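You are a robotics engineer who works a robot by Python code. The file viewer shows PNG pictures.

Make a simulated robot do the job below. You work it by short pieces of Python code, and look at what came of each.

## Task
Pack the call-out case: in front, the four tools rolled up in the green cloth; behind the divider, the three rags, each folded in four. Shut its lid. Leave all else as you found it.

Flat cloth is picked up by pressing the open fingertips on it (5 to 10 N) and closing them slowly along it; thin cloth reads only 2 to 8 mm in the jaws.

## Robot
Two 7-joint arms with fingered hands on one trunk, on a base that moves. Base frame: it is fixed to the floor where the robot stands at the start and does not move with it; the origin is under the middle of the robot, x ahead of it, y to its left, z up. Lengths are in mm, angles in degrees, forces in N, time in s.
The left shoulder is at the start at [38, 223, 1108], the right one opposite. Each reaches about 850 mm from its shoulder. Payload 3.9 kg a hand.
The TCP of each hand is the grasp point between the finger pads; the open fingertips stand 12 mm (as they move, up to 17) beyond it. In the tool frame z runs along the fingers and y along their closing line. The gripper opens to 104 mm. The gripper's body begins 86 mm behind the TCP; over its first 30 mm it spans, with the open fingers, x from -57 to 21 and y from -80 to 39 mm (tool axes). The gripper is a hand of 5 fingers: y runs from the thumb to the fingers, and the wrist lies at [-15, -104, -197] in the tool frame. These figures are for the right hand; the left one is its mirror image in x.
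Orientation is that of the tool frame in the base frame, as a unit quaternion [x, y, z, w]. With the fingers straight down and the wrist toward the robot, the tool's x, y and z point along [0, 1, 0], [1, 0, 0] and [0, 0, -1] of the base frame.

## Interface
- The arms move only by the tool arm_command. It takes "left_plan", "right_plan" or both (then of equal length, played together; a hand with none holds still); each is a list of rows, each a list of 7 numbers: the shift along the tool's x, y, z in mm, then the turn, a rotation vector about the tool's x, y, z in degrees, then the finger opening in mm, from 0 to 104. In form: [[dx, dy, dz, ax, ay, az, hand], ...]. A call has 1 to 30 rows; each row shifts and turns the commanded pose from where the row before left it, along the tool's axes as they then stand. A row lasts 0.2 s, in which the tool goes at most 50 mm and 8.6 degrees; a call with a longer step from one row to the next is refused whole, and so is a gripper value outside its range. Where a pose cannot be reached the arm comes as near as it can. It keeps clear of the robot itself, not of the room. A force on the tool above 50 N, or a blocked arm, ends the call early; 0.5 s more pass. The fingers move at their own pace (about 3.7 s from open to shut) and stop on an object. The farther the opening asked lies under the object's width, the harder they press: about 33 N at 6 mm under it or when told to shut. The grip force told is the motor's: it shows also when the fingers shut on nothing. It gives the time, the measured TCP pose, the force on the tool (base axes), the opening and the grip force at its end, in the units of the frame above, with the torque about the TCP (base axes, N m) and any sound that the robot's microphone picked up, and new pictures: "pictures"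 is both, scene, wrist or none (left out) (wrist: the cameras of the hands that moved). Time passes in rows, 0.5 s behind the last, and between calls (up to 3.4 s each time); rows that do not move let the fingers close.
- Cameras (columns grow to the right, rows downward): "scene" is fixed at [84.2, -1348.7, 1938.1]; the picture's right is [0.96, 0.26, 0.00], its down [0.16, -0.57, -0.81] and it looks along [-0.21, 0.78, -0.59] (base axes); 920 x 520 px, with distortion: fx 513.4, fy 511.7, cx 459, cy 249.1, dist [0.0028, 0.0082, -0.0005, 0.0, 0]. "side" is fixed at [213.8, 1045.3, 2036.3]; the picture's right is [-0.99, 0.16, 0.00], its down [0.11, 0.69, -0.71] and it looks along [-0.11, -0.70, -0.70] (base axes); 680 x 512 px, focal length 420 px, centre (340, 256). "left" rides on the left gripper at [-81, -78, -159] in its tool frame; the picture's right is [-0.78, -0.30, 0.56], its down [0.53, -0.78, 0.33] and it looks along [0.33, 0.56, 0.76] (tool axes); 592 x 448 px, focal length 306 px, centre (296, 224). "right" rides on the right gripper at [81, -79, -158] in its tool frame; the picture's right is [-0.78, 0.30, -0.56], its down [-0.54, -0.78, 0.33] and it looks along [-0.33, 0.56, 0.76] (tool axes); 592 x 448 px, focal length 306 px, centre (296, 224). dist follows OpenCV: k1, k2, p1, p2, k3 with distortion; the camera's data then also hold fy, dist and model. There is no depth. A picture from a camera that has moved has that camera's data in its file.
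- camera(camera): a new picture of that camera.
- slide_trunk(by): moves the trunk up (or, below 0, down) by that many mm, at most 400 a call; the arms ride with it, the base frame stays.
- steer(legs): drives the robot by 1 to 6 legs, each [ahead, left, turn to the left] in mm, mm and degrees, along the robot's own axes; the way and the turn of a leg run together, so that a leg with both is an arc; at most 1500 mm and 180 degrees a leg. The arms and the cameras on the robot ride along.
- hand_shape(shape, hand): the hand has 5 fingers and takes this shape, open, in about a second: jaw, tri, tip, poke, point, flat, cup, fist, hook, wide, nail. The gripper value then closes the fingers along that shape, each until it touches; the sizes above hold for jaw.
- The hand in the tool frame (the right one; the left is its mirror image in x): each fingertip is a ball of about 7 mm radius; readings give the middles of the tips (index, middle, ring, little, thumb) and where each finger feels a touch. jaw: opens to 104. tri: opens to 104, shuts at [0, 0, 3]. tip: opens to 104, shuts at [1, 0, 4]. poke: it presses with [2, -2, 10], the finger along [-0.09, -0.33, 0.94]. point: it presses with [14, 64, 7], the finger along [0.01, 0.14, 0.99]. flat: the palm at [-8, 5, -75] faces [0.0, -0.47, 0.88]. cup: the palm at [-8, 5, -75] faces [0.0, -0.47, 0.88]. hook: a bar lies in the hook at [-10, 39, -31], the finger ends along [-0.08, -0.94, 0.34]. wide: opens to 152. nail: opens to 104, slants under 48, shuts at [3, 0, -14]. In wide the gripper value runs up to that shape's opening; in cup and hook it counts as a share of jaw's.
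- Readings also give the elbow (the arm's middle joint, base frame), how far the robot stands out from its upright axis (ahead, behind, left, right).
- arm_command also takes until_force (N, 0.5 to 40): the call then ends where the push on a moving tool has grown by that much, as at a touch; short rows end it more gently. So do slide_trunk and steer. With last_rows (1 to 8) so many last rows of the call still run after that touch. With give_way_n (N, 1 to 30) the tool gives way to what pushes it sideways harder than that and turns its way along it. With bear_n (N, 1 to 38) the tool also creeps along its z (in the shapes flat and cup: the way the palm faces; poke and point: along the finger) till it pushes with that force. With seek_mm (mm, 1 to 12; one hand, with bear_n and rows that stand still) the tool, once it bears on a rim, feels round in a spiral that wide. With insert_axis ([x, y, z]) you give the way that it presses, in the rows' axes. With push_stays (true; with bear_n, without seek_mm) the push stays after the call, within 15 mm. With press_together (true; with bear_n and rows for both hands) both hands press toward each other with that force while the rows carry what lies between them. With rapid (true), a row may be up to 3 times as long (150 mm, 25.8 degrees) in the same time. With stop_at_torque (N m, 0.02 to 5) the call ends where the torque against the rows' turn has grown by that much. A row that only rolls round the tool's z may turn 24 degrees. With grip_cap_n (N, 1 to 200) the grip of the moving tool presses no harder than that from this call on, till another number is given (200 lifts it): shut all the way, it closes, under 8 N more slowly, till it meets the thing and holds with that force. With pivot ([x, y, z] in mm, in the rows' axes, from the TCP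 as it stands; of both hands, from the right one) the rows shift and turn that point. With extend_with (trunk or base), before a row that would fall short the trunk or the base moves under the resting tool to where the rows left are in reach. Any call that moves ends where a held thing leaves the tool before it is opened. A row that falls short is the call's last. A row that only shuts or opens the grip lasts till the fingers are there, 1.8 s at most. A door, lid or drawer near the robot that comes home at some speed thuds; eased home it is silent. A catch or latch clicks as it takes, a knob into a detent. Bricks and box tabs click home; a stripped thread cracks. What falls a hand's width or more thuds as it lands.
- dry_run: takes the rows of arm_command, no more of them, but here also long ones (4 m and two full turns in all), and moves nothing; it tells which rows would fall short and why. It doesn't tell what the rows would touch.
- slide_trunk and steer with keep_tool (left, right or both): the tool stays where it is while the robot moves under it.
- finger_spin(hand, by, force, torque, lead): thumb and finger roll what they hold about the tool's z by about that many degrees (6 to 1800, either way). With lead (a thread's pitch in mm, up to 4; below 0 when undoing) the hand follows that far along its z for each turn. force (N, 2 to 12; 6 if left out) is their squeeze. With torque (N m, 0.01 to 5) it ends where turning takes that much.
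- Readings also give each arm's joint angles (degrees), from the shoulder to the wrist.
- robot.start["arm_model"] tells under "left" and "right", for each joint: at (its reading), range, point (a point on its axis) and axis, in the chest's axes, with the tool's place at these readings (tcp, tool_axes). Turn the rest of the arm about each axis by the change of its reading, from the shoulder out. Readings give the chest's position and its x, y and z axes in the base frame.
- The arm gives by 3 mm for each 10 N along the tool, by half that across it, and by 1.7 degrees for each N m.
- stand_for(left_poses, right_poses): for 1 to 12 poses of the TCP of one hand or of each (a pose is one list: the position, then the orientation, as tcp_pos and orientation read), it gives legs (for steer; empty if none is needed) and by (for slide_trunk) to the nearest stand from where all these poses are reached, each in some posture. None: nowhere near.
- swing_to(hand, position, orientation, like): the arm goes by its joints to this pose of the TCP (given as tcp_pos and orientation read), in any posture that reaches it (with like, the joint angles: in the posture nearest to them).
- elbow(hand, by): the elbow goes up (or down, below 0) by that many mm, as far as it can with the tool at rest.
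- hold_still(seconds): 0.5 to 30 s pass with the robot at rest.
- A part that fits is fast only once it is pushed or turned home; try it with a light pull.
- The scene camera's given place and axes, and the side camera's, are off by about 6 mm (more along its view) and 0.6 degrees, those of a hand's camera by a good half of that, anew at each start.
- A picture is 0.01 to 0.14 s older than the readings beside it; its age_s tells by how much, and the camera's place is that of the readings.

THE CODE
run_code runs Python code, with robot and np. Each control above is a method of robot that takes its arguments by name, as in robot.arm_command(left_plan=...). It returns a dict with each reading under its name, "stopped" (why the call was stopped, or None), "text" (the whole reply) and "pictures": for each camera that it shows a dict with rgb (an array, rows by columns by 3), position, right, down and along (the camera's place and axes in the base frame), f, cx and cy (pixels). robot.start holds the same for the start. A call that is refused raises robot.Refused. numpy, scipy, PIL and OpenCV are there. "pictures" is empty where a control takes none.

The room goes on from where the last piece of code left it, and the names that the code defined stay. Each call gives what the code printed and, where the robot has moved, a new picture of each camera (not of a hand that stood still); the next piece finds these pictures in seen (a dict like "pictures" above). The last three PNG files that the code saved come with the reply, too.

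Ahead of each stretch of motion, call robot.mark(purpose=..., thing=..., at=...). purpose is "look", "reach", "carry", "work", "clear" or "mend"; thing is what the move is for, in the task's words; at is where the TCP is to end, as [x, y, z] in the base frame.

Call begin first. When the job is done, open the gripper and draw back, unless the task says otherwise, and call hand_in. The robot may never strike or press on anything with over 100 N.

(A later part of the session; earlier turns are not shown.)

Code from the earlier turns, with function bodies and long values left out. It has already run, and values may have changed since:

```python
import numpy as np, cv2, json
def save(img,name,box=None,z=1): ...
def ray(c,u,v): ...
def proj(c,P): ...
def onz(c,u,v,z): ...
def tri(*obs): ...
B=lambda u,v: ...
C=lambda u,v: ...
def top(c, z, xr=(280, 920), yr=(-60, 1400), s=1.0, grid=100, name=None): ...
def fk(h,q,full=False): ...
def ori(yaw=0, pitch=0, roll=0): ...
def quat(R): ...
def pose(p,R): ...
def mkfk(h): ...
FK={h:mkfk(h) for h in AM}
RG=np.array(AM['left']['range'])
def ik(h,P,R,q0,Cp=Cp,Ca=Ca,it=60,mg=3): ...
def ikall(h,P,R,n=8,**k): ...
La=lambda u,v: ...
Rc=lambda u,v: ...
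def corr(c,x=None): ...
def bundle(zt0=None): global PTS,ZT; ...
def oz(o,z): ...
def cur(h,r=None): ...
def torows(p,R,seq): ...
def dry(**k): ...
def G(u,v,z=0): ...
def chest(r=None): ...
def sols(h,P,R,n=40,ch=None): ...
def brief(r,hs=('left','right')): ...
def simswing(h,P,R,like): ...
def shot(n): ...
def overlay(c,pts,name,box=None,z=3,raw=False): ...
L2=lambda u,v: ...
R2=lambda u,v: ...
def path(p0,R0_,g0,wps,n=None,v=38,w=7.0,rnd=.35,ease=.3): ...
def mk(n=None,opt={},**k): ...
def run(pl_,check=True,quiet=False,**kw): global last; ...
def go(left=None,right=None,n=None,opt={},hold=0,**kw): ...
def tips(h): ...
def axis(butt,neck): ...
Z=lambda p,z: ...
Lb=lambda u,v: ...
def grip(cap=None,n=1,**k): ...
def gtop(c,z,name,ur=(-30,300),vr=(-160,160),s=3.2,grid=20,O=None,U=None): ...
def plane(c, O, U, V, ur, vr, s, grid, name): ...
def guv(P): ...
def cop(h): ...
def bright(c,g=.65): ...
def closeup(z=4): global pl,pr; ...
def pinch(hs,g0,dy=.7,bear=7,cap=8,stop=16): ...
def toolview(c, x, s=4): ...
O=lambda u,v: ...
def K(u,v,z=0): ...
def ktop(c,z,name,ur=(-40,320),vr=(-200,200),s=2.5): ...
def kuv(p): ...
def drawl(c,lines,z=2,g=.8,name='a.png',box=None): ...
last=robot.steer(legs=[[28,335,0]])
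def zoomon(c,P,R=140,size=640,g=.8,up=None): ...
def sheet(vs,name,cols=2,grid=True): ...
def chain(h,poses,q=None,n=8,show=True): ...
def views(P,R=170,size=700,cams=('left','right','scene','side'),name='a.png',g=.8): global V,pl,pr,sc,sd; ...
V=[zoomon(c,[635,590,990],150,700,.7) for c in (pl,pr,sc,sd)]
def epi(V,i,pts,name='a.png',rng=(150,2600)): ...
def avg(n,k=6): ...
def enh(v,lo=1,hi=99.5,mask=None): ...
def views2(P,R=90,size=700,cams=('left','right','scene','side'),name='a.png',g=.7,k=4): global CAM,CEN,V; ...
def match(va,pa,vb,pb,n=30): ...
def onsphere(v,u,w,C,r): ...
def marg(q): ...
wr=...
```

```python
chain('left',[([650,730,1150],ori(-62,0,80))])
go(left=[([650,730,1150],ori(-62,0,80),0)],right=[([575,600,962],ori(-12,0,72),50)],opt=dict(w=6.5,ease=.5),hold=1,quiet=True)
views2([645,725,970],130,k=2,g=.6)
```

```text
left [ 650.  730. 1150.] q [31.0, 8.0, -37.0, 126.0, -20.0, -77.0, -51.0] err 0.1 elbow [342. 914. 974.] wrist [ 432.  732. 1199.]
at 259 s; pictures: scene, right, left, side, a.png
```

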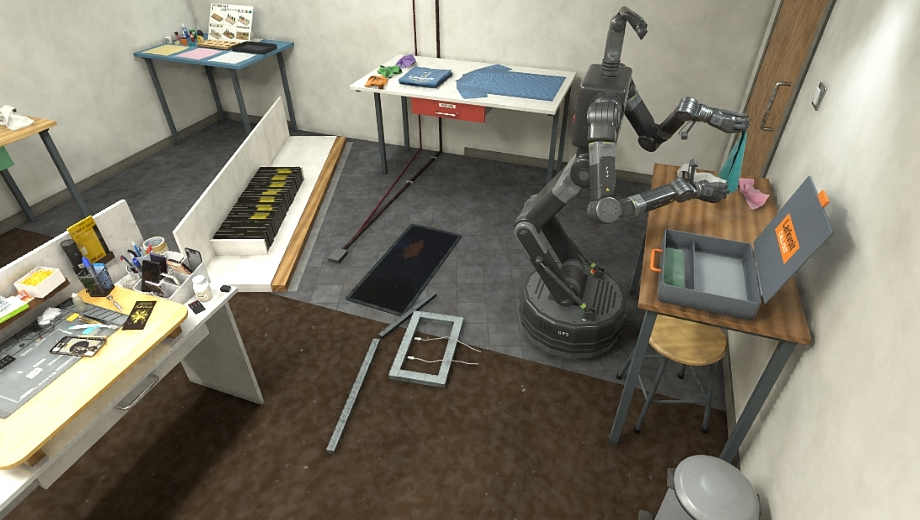

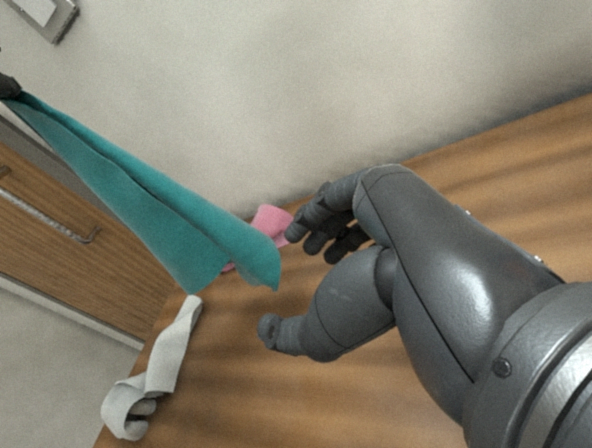

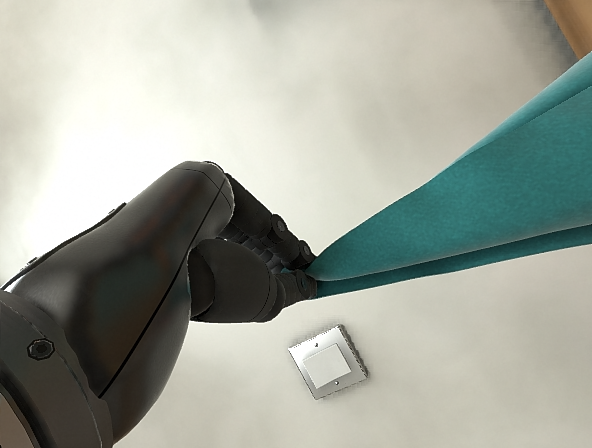

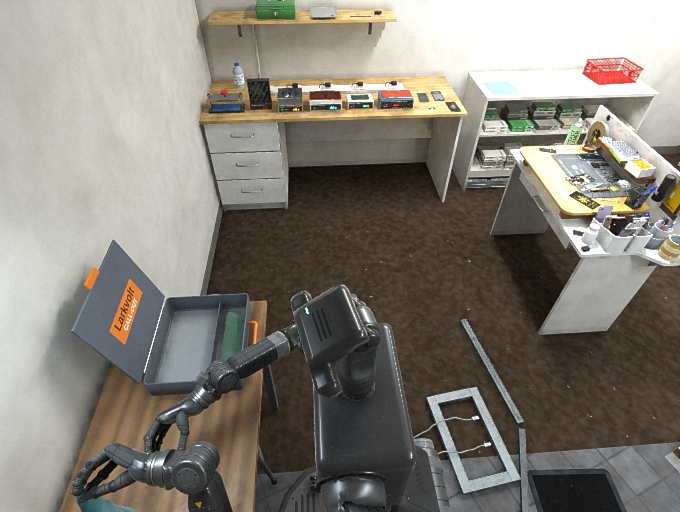

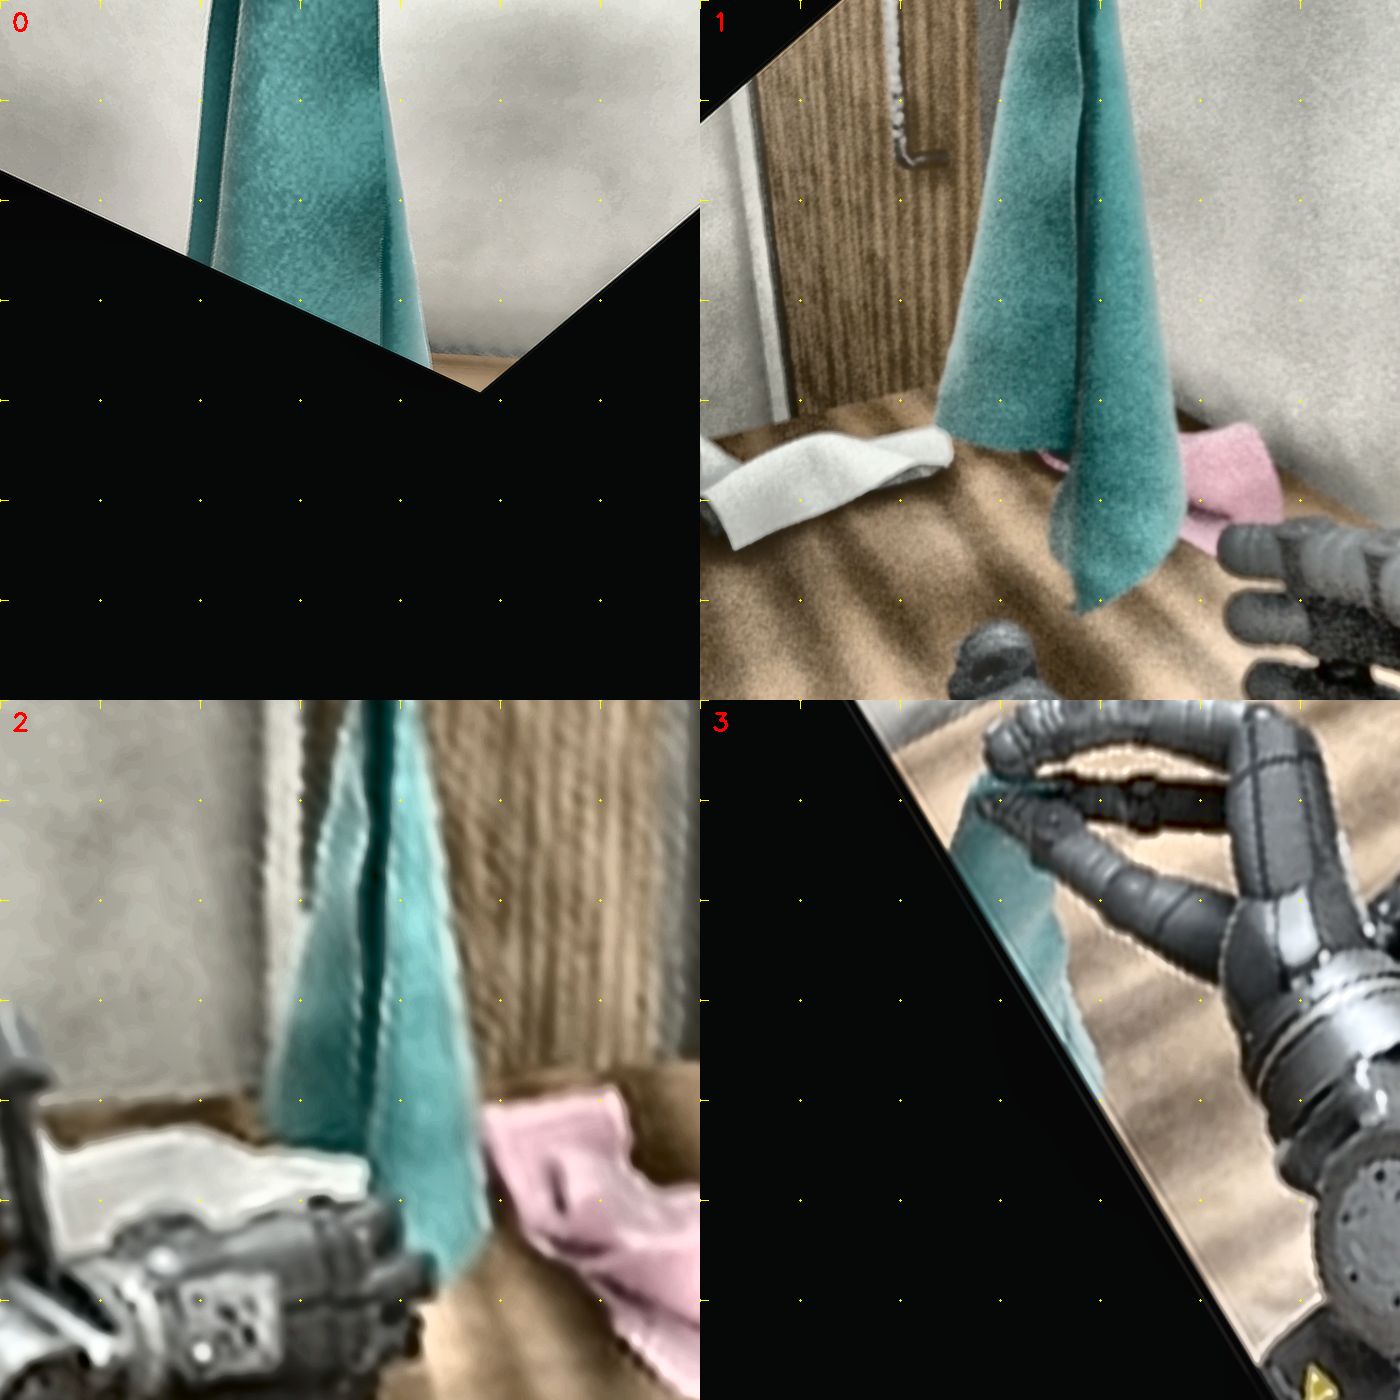

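```python
wl=[([665,715,1140],ori(-15,8,25),0),([680,700,1128],ori(35,12,-10),0)]
chain('left',[w[:2] for w in wl])
go(left=wl,right=[([580,630,948],ori(-32,0,70),50)],opt=dict(w=6.5,ease=.7),hold=2)
```

```text
left [ 665.  715. 1140.] q [47.0, -20.0, -17.0, 102.0, -33.0, -107.0, -14.0] err 0.0 elbow [ 385.  761. 1051.] wrist [ 522.  681. 1309.]
left [ 680.  700. 1128.] q [47.0, -20.0, -19.0, 97.0, -41.0, -109.0, 42.0] err 0.2 elbow [ 384.  760. 1051.] wrist [ 536.  659. 1294.]
t 266.3 stopped None
left [ 680.1  700.6 1127.9] z [0.27, -0.03, -0.96] y [0.8, 0.56, 0.21] F [-0.4, -0.3, -0.3] w 0.0 gf 8.0 q [52.0, -11.0, -28.0, 97.0, -29.0, -116.0, 52.0]
right [580.5 630.3 948.4] z [0.5, 0.8, -0.35] y [0.85, -0.53, -0.0] F [-0.7, 0.1, -0.2] w 49.2 gf 0.1 q [-1.0, 12.0, -28.0, 116.0, -2.0, -36.0, 91.0]
   right joints allow a turn about the tool's z of [60.0, -310.0]
   left joints allow a turn about the tool's z of [250.0, 0.0]
   left_mean force [-0.35, -0.4, -0.21]
   right_mean force [-0.76, 0.13, -0.34]
at 266 s; pictures: scene, right, left, side
```

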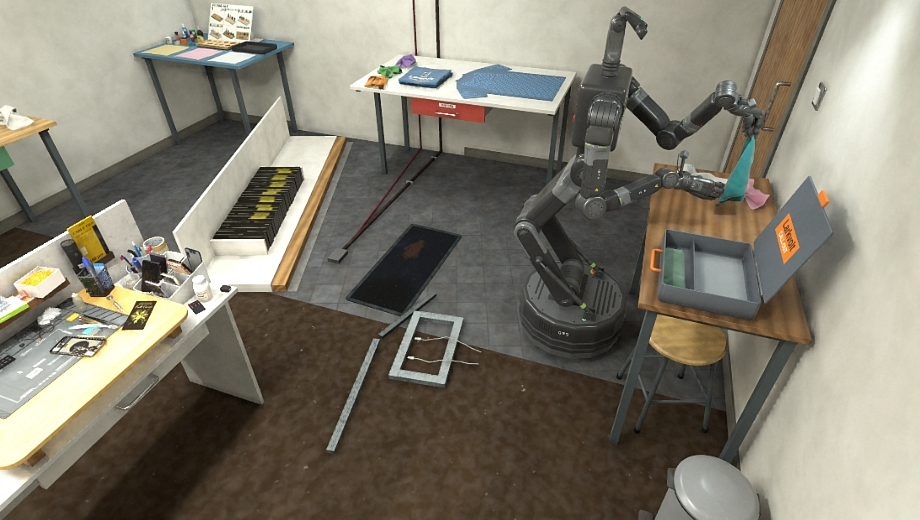

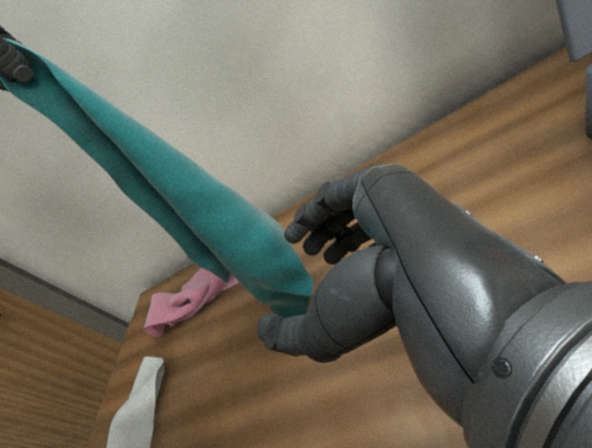

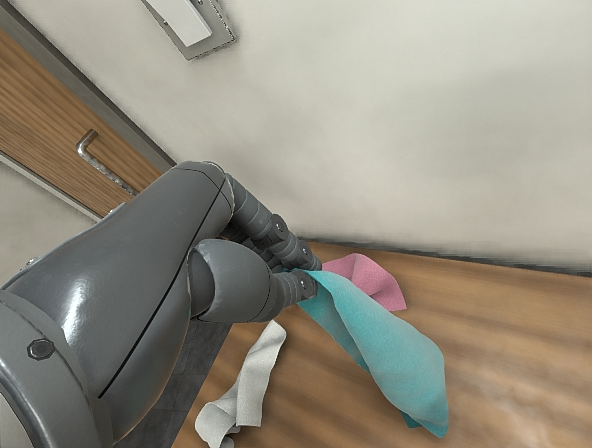

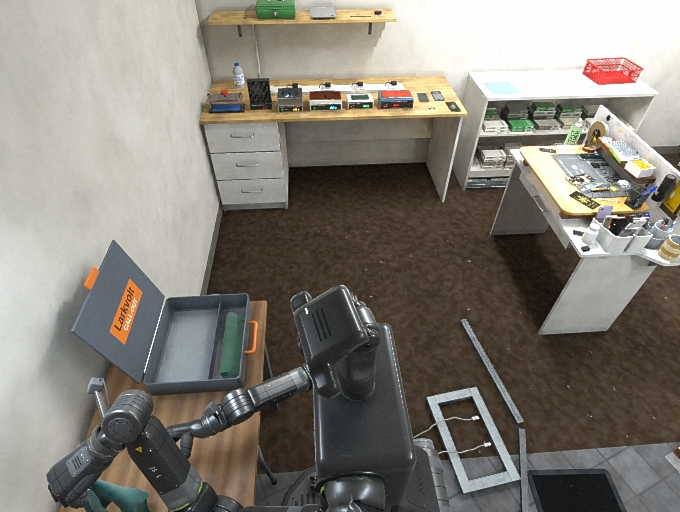

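```python
views2([665,705,935],125,k=4,g=.6)
```

```text
at 269 s; pictures: a.png
```

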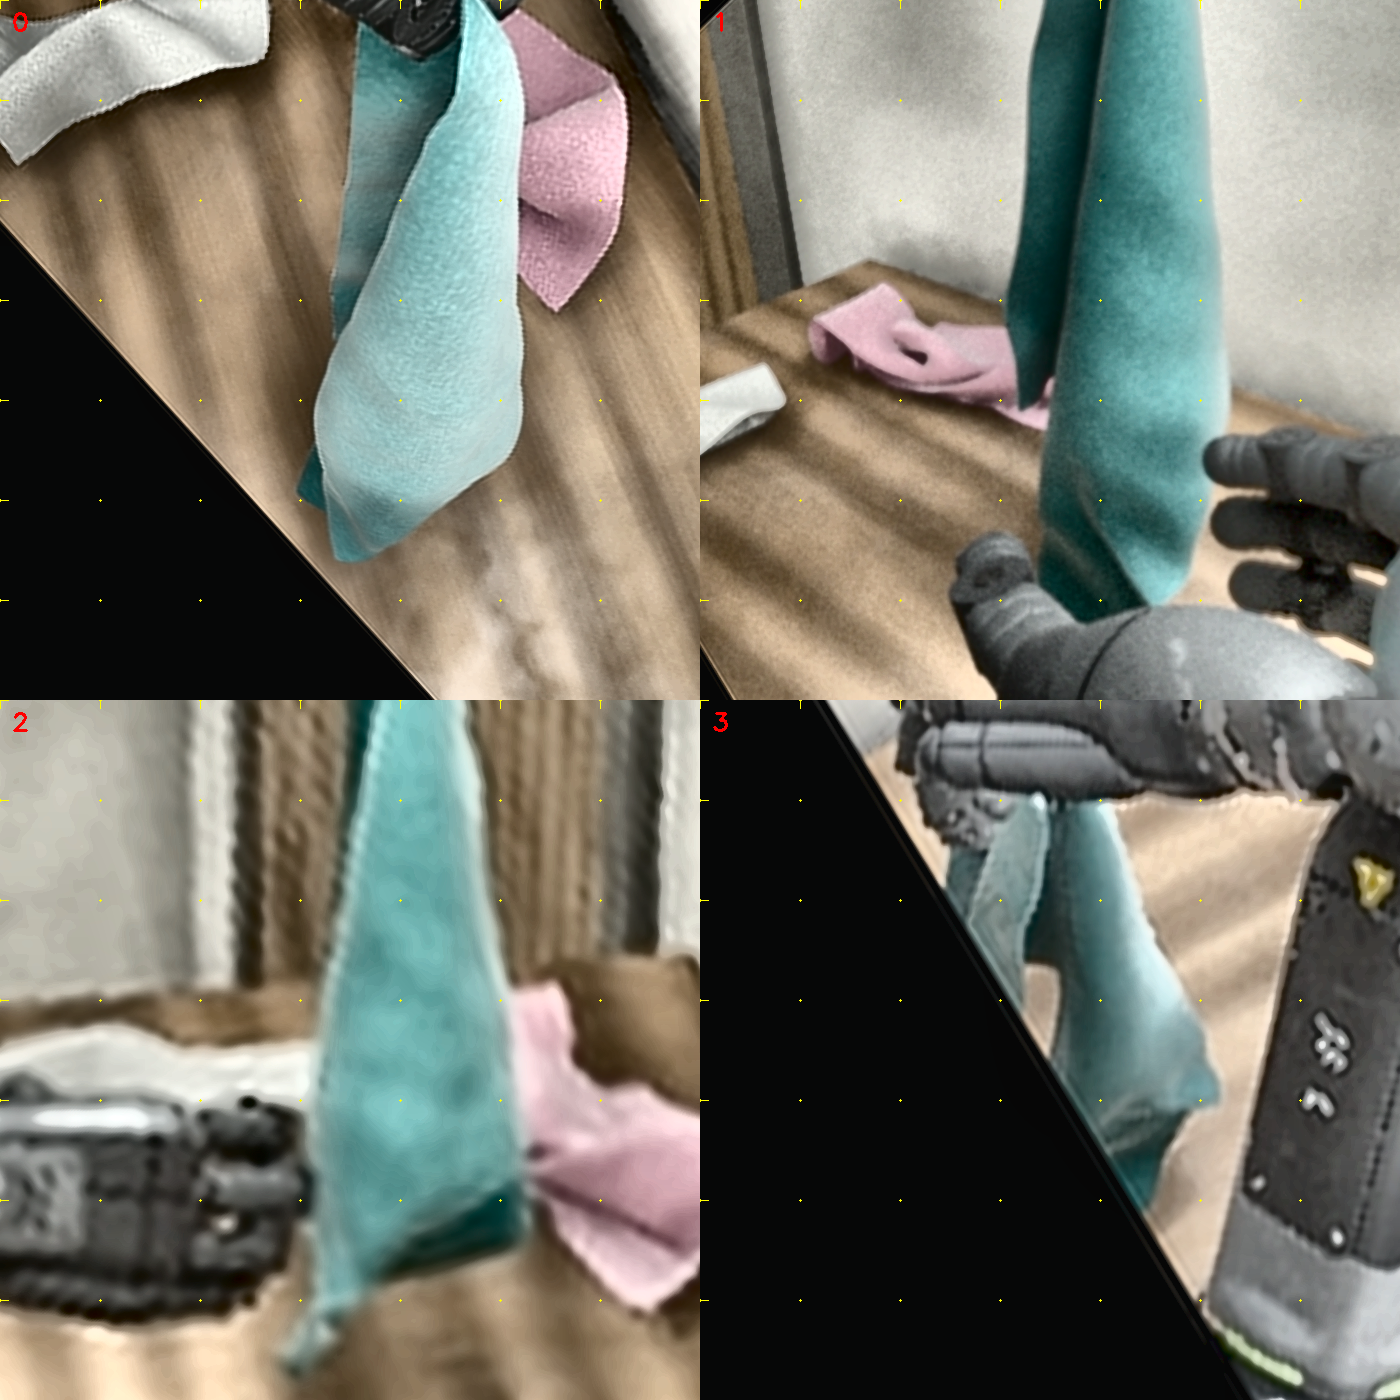

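```python
H=cur('left')[0]
for r in (205,215,225):
    o,d=ray(V[1],322,405);b=d@(o-H);c=(o-H)@(o-H)-r*r
    print(r,[np.round(o+d*(-b+s*np.sqrt(b*b-c))) for s in (-1,1)] if b*b>c else None)
for c in CAM:print(c,corr(CAM[c])['position'])
views2([650,720,935],75,size=800,k=8,g=.55,cams=('left','right','side'))
print(tips('right'))
```

```text
205 [array([ 524.,  621., 1022.]), array([641., 701., 927.])]
215 [array([ 509.,  610., 1034.]), array([656., 711., 915.])]
225 [array([ 496.,  602., 1044.]), array([669., 720., 904.])]
left [ 618.5  595.7 1277.1]
right [ 448.2  568.7 1083.3]
scene [   85.1 -1345.9  1936.6]
side [ 213.9 1048.9 2036.9]
[[611.5 617.6 952.8]
 [607.3 613.2 935.7]
 [602.9 605.2 922.4]
 [596.  589.6 912.2]
 [553.6 650.  946.3]]
at 269 s; pictures: a.png
```

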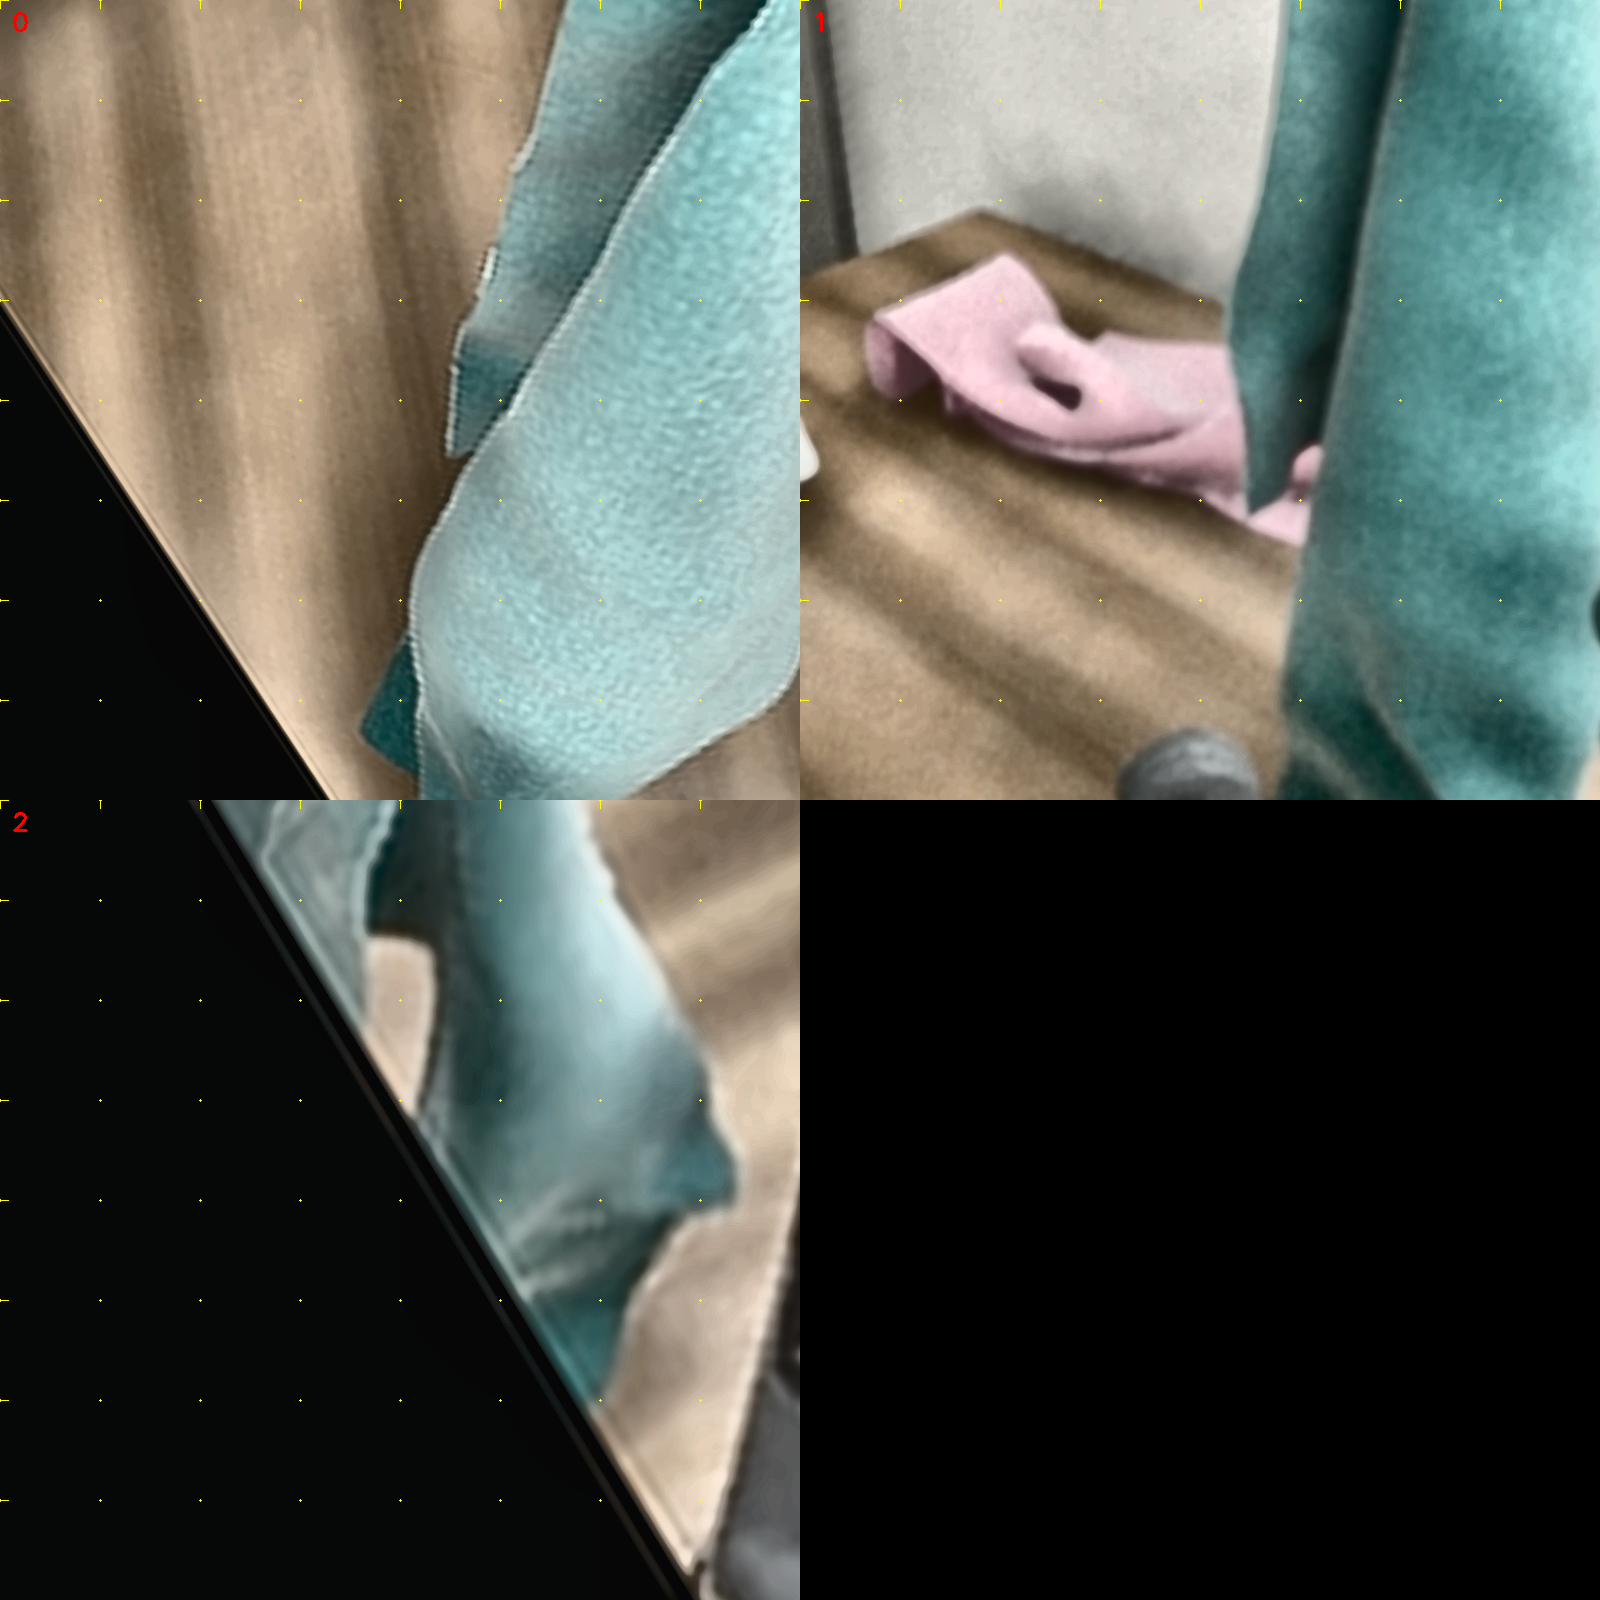

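```python
t4,e=tri((V[0],450,455),(V[1],450,515));print(t4,e,np.linalg.norm(t4-H))
Ee=match(V[1],[(428,340),(440,280),(470,170),(482,20)],V[0],[(450,455),(460,340),(490,270),(520,160),(565,0)])
# horizontal slices: silhouette rays of the bundle at several heights
for nm,v,pts in (('right',V[1],[(560,260),(545,340),(522,440),(510,520),(490,620),(482,700)]),('left',V[0],[(620,220),(560,330),(510,415),(460,490),(415,580),(415,680)]),('side',V[2],[(435,170),(425,260),(412,310)])):
    for a in pts:
        print(nm,a,[np.round(onz(v,*a,z)[:2]).tolist() for z in (900,920,940,960)])
print('flap side',[[np.round(onz(V[2],*a,z)[:2]).tolist() for z in (920,940,960)] for a in ((368,140),(365,220))])
print('flap bottom',[np.round(onz(V[1],498,460,z)).tolist() for z in (905,915,925)])
```

```text
[659.9 716.  905.4] [0.9, 0.9] 223.96178862718335
(428, 340) [661. 722. 942.] [0.1, 0.1] [458. 364.]
(440, 280) [660. 719. 956.] [0.0, 0.0] [459. 352.]
(470, 170) [658. 711. 981.] [0.1, 0.1] [460. 344.]
(482, 20) [ 662.  712. 1006.] [0.0, 0.0] [491. 266.]
right (560, 260) [[784.0, 766.0], [748.0, 745.0], [711.0, 723.0], [674.0, 701.0]]
right (545, 340) [[743.0, 745.0], [711.0, 725.0], [678.0, 706.0], [646.0, 687.0]]
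right (522, 440) [[700.0, 724.0], [672.0, 707.0], [645.0, 690.0], [617.0, 673.0]]
right (510, 520) [[672.0, 709.0], [648.0, 693.0], [623.0, 678.0], [599.0, 663.0]]
right (490, 620) [[643.0, 694.0], [622.0, 680.0], [600.0, 666.0], [579.0, 653.0]]
right (482, 700) [[624.0, 682.0], [604.0, 670.0], [585.0, 657.0], [566.0, 645.0]]
left (620, 220) [[709.0, 761.0], [704.0, 752.0], [699.0, 743.0], [695.0, 735.0]]
left (560, 330) [[690.0, 740.0], [686.0, 732.0], [682.0, 724.0], [678.0, 717.0]]
left (510, 415) [[674.0, 724.0], [671.0, 717.0], [668.0, 710.0], [665.0, 704.0]]
left (460, 490) [[660.0, 711.0], [658.0, 705.0], [656.0, 699.0], [654.0, 692.0]]
left (415, 580) [[647.0, 695.0], [645.0, 690.0], [644.0, 684.0], [642.0, 679.0]]
left (415, 680) [[642.0, 675.0], [640.0, 671.0], [639.0, 667.0], [638.0, 663.0]]
side (435, 170) [[700.0, 674.0], [692.0, 680.0], [683.0, 687.0], [674.0, 693.0]]
side (425, 260) [[685.0, 687.0], [677.0, 694.0], [669.0, 700.0], [660.0, 706.0]]
side (412, 310) [[678.0, 696.0], [670.0, 702.0], [662.0, 708.0], [654.0, 715.0]]
flap side [[[705.0, 687.0], [696.0, 693.0], [687.0, 700.0]], [[691.0, 698.0], [682.0, 704.0], [674.0, 710.0]]]
flap bottom [[683.0, 719.0, 905.0], [670.0, 711.0, 915.0], [657.0, 702.0, 925.0]]
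at 269 s; pictures: none, as the robot has not moved
```

```python
for P in ([680,700,1128],[680,760,1128],[700,680,1110]):
  for a in ((60,12,-10),(75,12,-10),(70,25,-10),(70,12,-25)):
    q=chain('left',[(P,ori(*a))],show=False);_,e=ik('left',P,ori(*a),q,**chest())
    print(P,a,np.round(q),round(e,1),dry(left=[(P,ori(*a))])['text'].split('\n')[0][:110])
for P in ([630,720,925],[640,690,925]):
  for a in ((-45,0,72),(-60,0,72),(-70,0,72)):
    q=chain('right',[(P,ori(*a))],show=False);_,e=ik('right',P,ori(*a),q,**chest())
    print(P,a,np.round(q),round(e,1),dry(right=[(P,ori(*a))])['text'].split('\n')[0][:110])
```

```text
[680, 700, 1128] (60, 12, -10) [  49.  -20.  -23.   87.  -52. -112.   63.] 30.2 left hand would fall short: row 1 (row 1: the arm would meet the robot's body; short by 0.0 mm and 14.0 degree
[680, 700, 1128] (75, 12, -10) [  50.  -20.  -23.   82.  -56. -112.   73.] 59.6 left hand would fall short: row 1 (row 1: the arm would meet the robot's body; short by 0.0 mm and 29.0 degree
[680, 700, 1128] (70, 25, -10) [  49.  -20.  -30.   80.  -64. -112.   69.] 36.9 left hand would fall short: row 1 (row 1: the arm would meet the robot's body; short by 0.0 mm and 21.0 degree
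[680, 700, 1128] (70, 12, -25) [  46.  -20.  -26.   90.  -55. -112.   77.] 15.6 left hand would fall short: row 1 (row 1: the arm would meet the robot's body; short by 0.0 mm and 12.0 degree
[680, 760, 1128] (60, 12, -10) [  48.  -20.  -15.   92.  -57. -112.   53.] 11.8 left hand would fall short: row 1 (row 1: the arm would meet the robot's body; short by 17.0 mm and 7.0 degree
[680, 760, 1128] (75, 12, -10) [  49.  -20.  -16.   87.  -62. -112.   64.] 38.2 left hand would fall short: row 1 (row 1: the arm would meet the robot's body; short by 39.0 mm and 26.0 degre
[680, 760, 1128] (70, 25, -10) [  48.  -20.  -22.   84.  -69. -112.   61.] 11.8 left hand would fall short: row 1 (row 1: the arm would meet the robot's body; short by 17.0 mm and 10.0 degre
[680, 760, 1128] (70, 12, -25) [  45.  -19.  -19.   97.  -58. -112.   68.] 0.0 every row is in reach
[700, 680, 1110] (60, 12, -10) [  53.  -20.  -25.   77.  -46. -112.   70.] 21.9 left hand would fall short: row 1 (row 1: the arm would meet the robot's body; short by 12.0 mm and 9.0 degree
[700, 680, 1110] (75, 12, -10) [  55.  -20.  -25.   70.  -49. -112.   81.] 52.7 left hand would fall short: row 1 (row 1: the arm would meet the robot's body; short by 22.0 mm and 26.0 degre
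[700, 680, 1110] (70, 25, -10) [  53.  -20.  -32.   70.  -57. -112.   77.] 34.7 left hand would fall short: row 1 (row 1: the arm would meet the robot's body; short by 16.0 mm and 17.0 degre
[700, 680, 1110] (70, 12, -25) [  50.  -20.  -28.   81.  -50. -112.   85.] 8.9 left hand would fall short: row 1 (row 1: the arm would meet the robot's body; short by 3.0 mm and 3.0 degrees
[630, 720, 925] (-45, 0, 72) [ -3. -20. -23.  95. -40. -25.  99.] 0.0 every row is in reach
[630, 720, 925] (-60, 0, 72) [ -0. -20. -33.  89. -73. -42. 137.] 0.1 every row is in reach
[630, 720, 925] (-70, 0, 72) [  5. -20. -40.  83. -79. -58. 149.] 0.1 right hand would fall short: row 1 (row 1: the arm would meet the other arm; short by 5.0 mm and 2.0 degrees; 
[640, 690, 925] (-45, 0, 72) [ -1. -16. -21.  97. -32. -26.  95.] 0.0 every row is in reach
[640, 690, 925] (-60, 0, 72) [ -1. -20. -27.  92. -69. -37. 131.] 0.0 every row is in reach
[640, 690, 925] (-70, 0, 72) [  3. -20. -34.  86. -79. -52. 145.] 0.1 every row is in reach
at 269 s; pictures: scene, side
```

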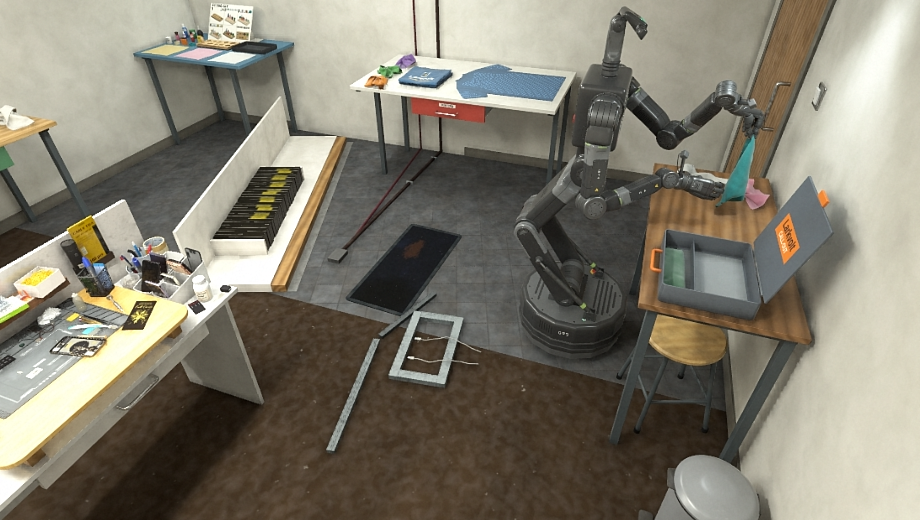

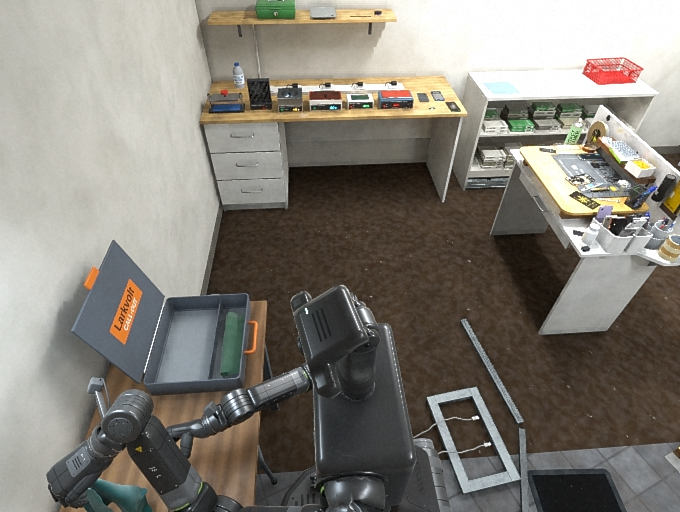

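```python
def selfmotion(h,P,R,q0,steps=40,dz=8):
    ch=chest();q=np.array(q0,float);out=[]
    for k in range(steps):
        p,T,pts,axs=FK[h](q);J=np.vstack([np.cross(axs,p-pts).T,200*axs.T]);n=np.linalg.svd(J)[2][-1]
        e0=pts[3];e1=FK[h](q+n)[2][3]
        if (e1-e0)[2]*np.sign(dz)<0:n=-n
        q=q+n*abs(dz)
        RGs=RG.copy();RG[5]=[-179,179];q,e=ik(h,P,R,q,**ch);RG[:]=RGs
        out.append(q.copy())
    return np.array(out)
p,R=cur('left')
o=selfmotion('left',p,R,last['left_joint angles'],22);print(np.round(o[::2]))
q1=simswing('left',[670,720,1135],ori(32,10,8),[95,20,-88,95,55,-110,100])
```

```text
[[  53.   -7.  -31.   97.  -24. -117.   56.]
 [  57.   -2.  -38.   97.  -14. -119.   64.]
 [  62.    3.  -44.   97.   -4. -120.   72.]
 [  67.    8.  -51.   97.    6. -120.   80.]
 [  72.   12.  -58.   97.   16. -119.   88.]
 [  78.   15.  -66.   97.   25. -117.   96.]
 [  84.   17.  -74.   97.   34. -113.  103.]
 [  91.   18.  -83.   97.   42. -108.  109.]
 [  99.   19.  -92.   97.   50. -103.  115.]
 [ 106.   18. -101.   97.   57.  -97.  119.]
 [ 114.   16. -111.   97.   64.  -90.  123.]]
left [ 100.   14.  -91.   87.   56. -112.   99.] 0.001344695037258048
   [ 679.  699. 1129.] [0.27, -0.02, -0.96] wrist [ 534.  658. 1294.]
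   [ 681.  661. 1153.] [0.32, -0.05, -0.95] wrist [ 522.  635. 1309.]
   [ 677.  633. 1166.] [0.34, -0.05, -0.94] wrist [ 513.  617. 1317.]
   [ 672.  616. 1168.] [0.34, -0.03, -0.94] wrist [ 508.  604. 1319.]
   [ 668.  613. 1163.] [0.31, 0.01, -0.95] wrist [ 508.  597. 1317.]
   [ 667.  623. 1153.] [0.27, 0.06, -0.96] wrist [ 514.  596. 1314.]
   [ 668.  646. 1144.] [0.21, 0.12, -0.97] wrist [ 525.  602. 1310.]
   [ 670.  679. 1137.] [0.15, 0.17, -0.97] wrist [ 541.  616. 1309.]
   [ 670.  720. 1135.] [0.07, 0.21, -0.98] wrist [ 560.  637. 1311.]
at 269 s; pictures: none, as the robot has not moved
```

```python
go(left=[([680,710,1128],ori(28,20,-12),0)],quiet=True)
r=robot.elbow(hand='left',by=210);last={**last,**r};brief(last,['left']);print(last['left_elbow'])
wl=[([690,700,1132],ori(36,10,10),0)];wr=[([590,690,965],ori(-55,0,70),100)]
chain('left',[w[:2] for w in wl]);chain('right',[w[:2] for w in wr])
print(dry(left=wl,right=wr)['text'].split('\n')[0])
```

```text
t 271.9 stopped None
left [ 680.2  710.5 1127.7] z [0.4, -0.03, -0.92] y [0.83, 0.44, 0.34] F [-0.3, -0.4, -0.1] w 0.0 gf 7.9 q [92.0, 23.0, -87.0, 106.0, 34.0, -103.0, 108.0]
   left joints allow a turn about the tool's z of [260.0, -30.0]
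[475.0, 985.0, 1255.0]
left [ 690.  700. 1132.] q [100.0, 6.0, -93.0, 74.0, 56.0, -112.0, 97.0] err 0.2 elbow [ 482.  887. 1300.] wrist [ 591.  604. 1308.]
right [590. 690. 965.] q [-10.0, -20.0, -30.0, 109.0, -55.0, -39.0, 108.0] err 0.2 elbow [ 94. 578. 942.] wrist [ 374.  666. 1018.]
every row is in reach
at 272 s; pictures: scene, left, side
```

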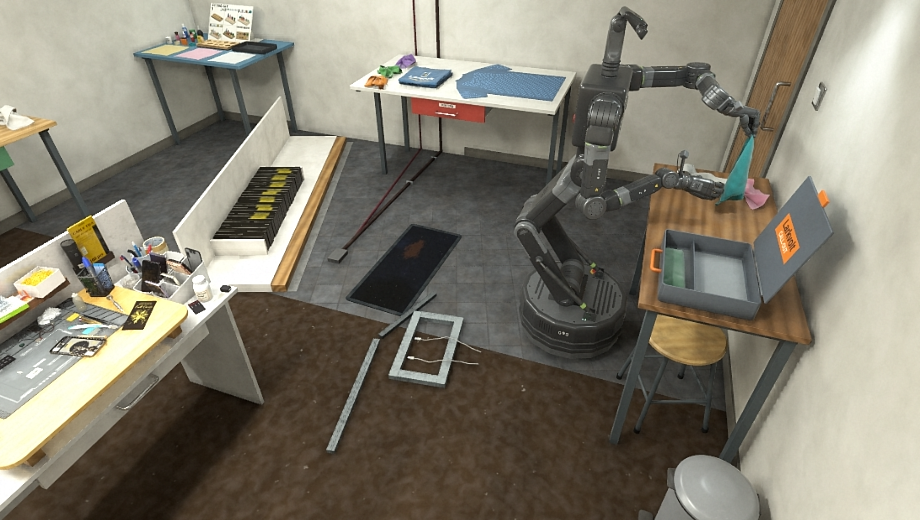

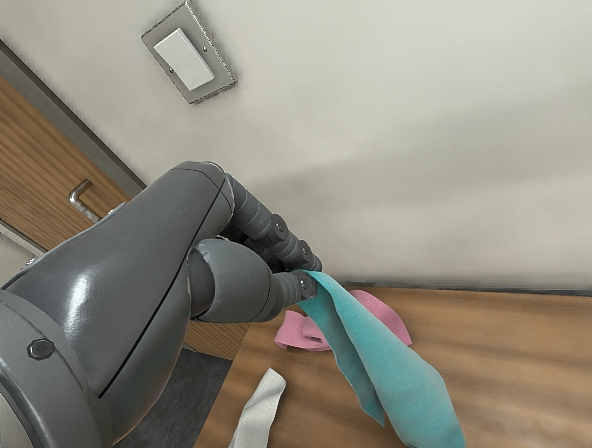

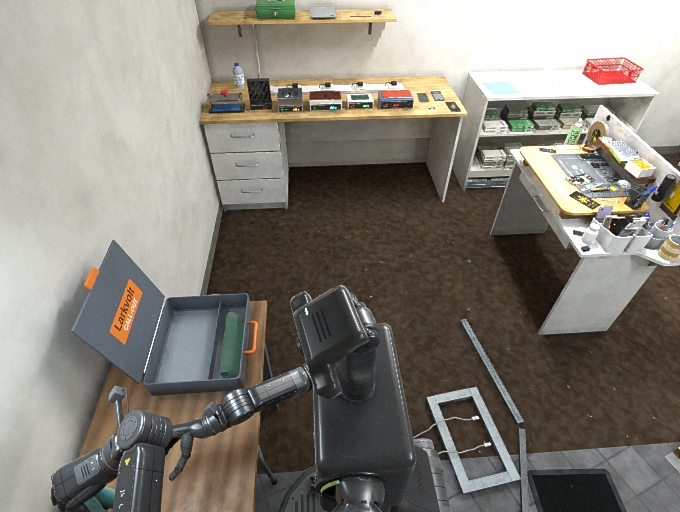

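```python
go(left=[([690,690,1132],ori(36,16,10),0)],right=[([580,680,968],ori(-55,0,70),100)],n=10,opt=dict(ease=.8),hold=2)
```

```text
t 277.8 stopped None
left [ 690.   689.5 1132.7] z [0.11, 0.3, -0.95] y [0.78, 0.57, 0.27] F [-0.4, -0.5, -0.4] w 0.0 gf 8.4 q [104.0, 3.0, -101.0, 75.0, 58.0, -110.0, 102.0]
right [580.5 679.4 968. ] z [0.77, 0.54, -0.34] y [0.57, -0.82, -0.0] F [-0.8, 0.3, -0.3] w 95.2 gf 0.0 q [10.0, 6.0, -54.0, 112.0, -48.0, -68.0, 135.0]
   left joints allow a turn about the tool's z of [170.0, -50.0]
   left_mean force [-0.23, -0.33, -0.48]
   right_mean force [-0.73, 0.19, -0.35]
   right joints allow a turn about the tool's z of [40.0, -360.0]
at 278 s; pictures: scene, right, left, side
```

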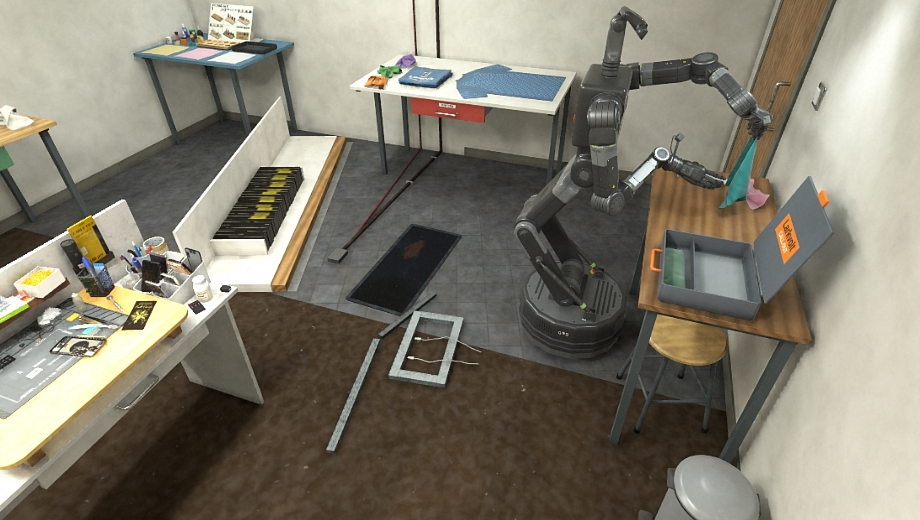

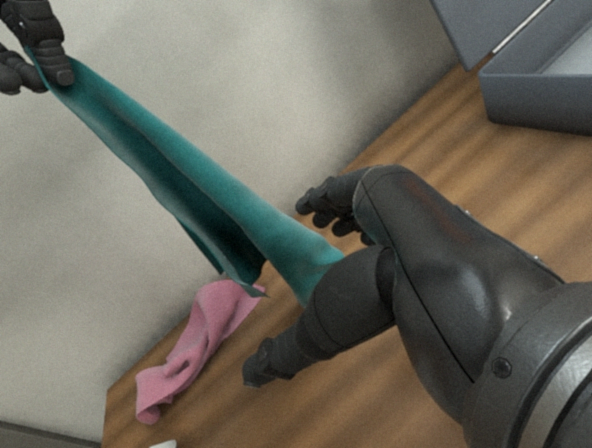

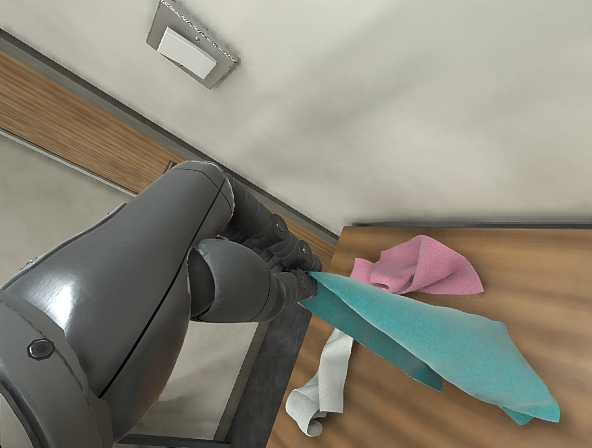

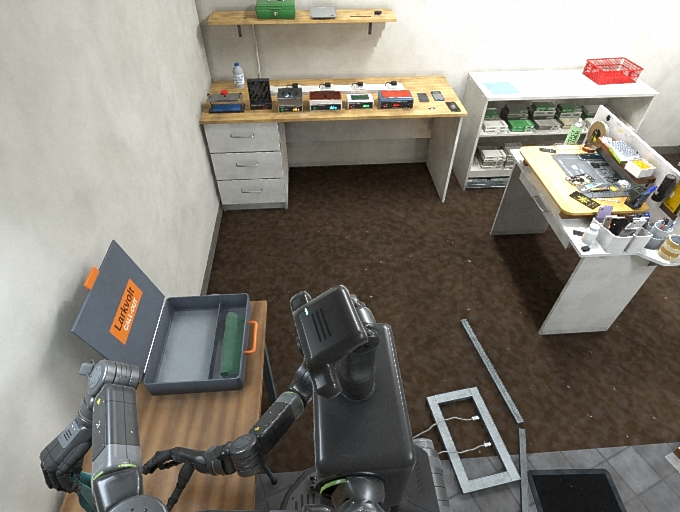

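```python
views2([655,705,940],80,size=800,k=6,g=.55,cams=('left','right','side'));print(tips('right'))
for c in CAM:print(c,corr(CAM[c])['position'])
```

```text
[[616.7 635.2 972.8]
 [613.6 632.1 956.1]
 [606.6 626.4 941.5]
 [585.5 619.7 933.5]
 [549.3 726.3 966.5]]
left [ 660.5  537.6 1247.1]
right [ 434.5  673.8 1102.4]
side [ 213.9 1048.9 2036.9]
at 278 s; pictures: a.png
```

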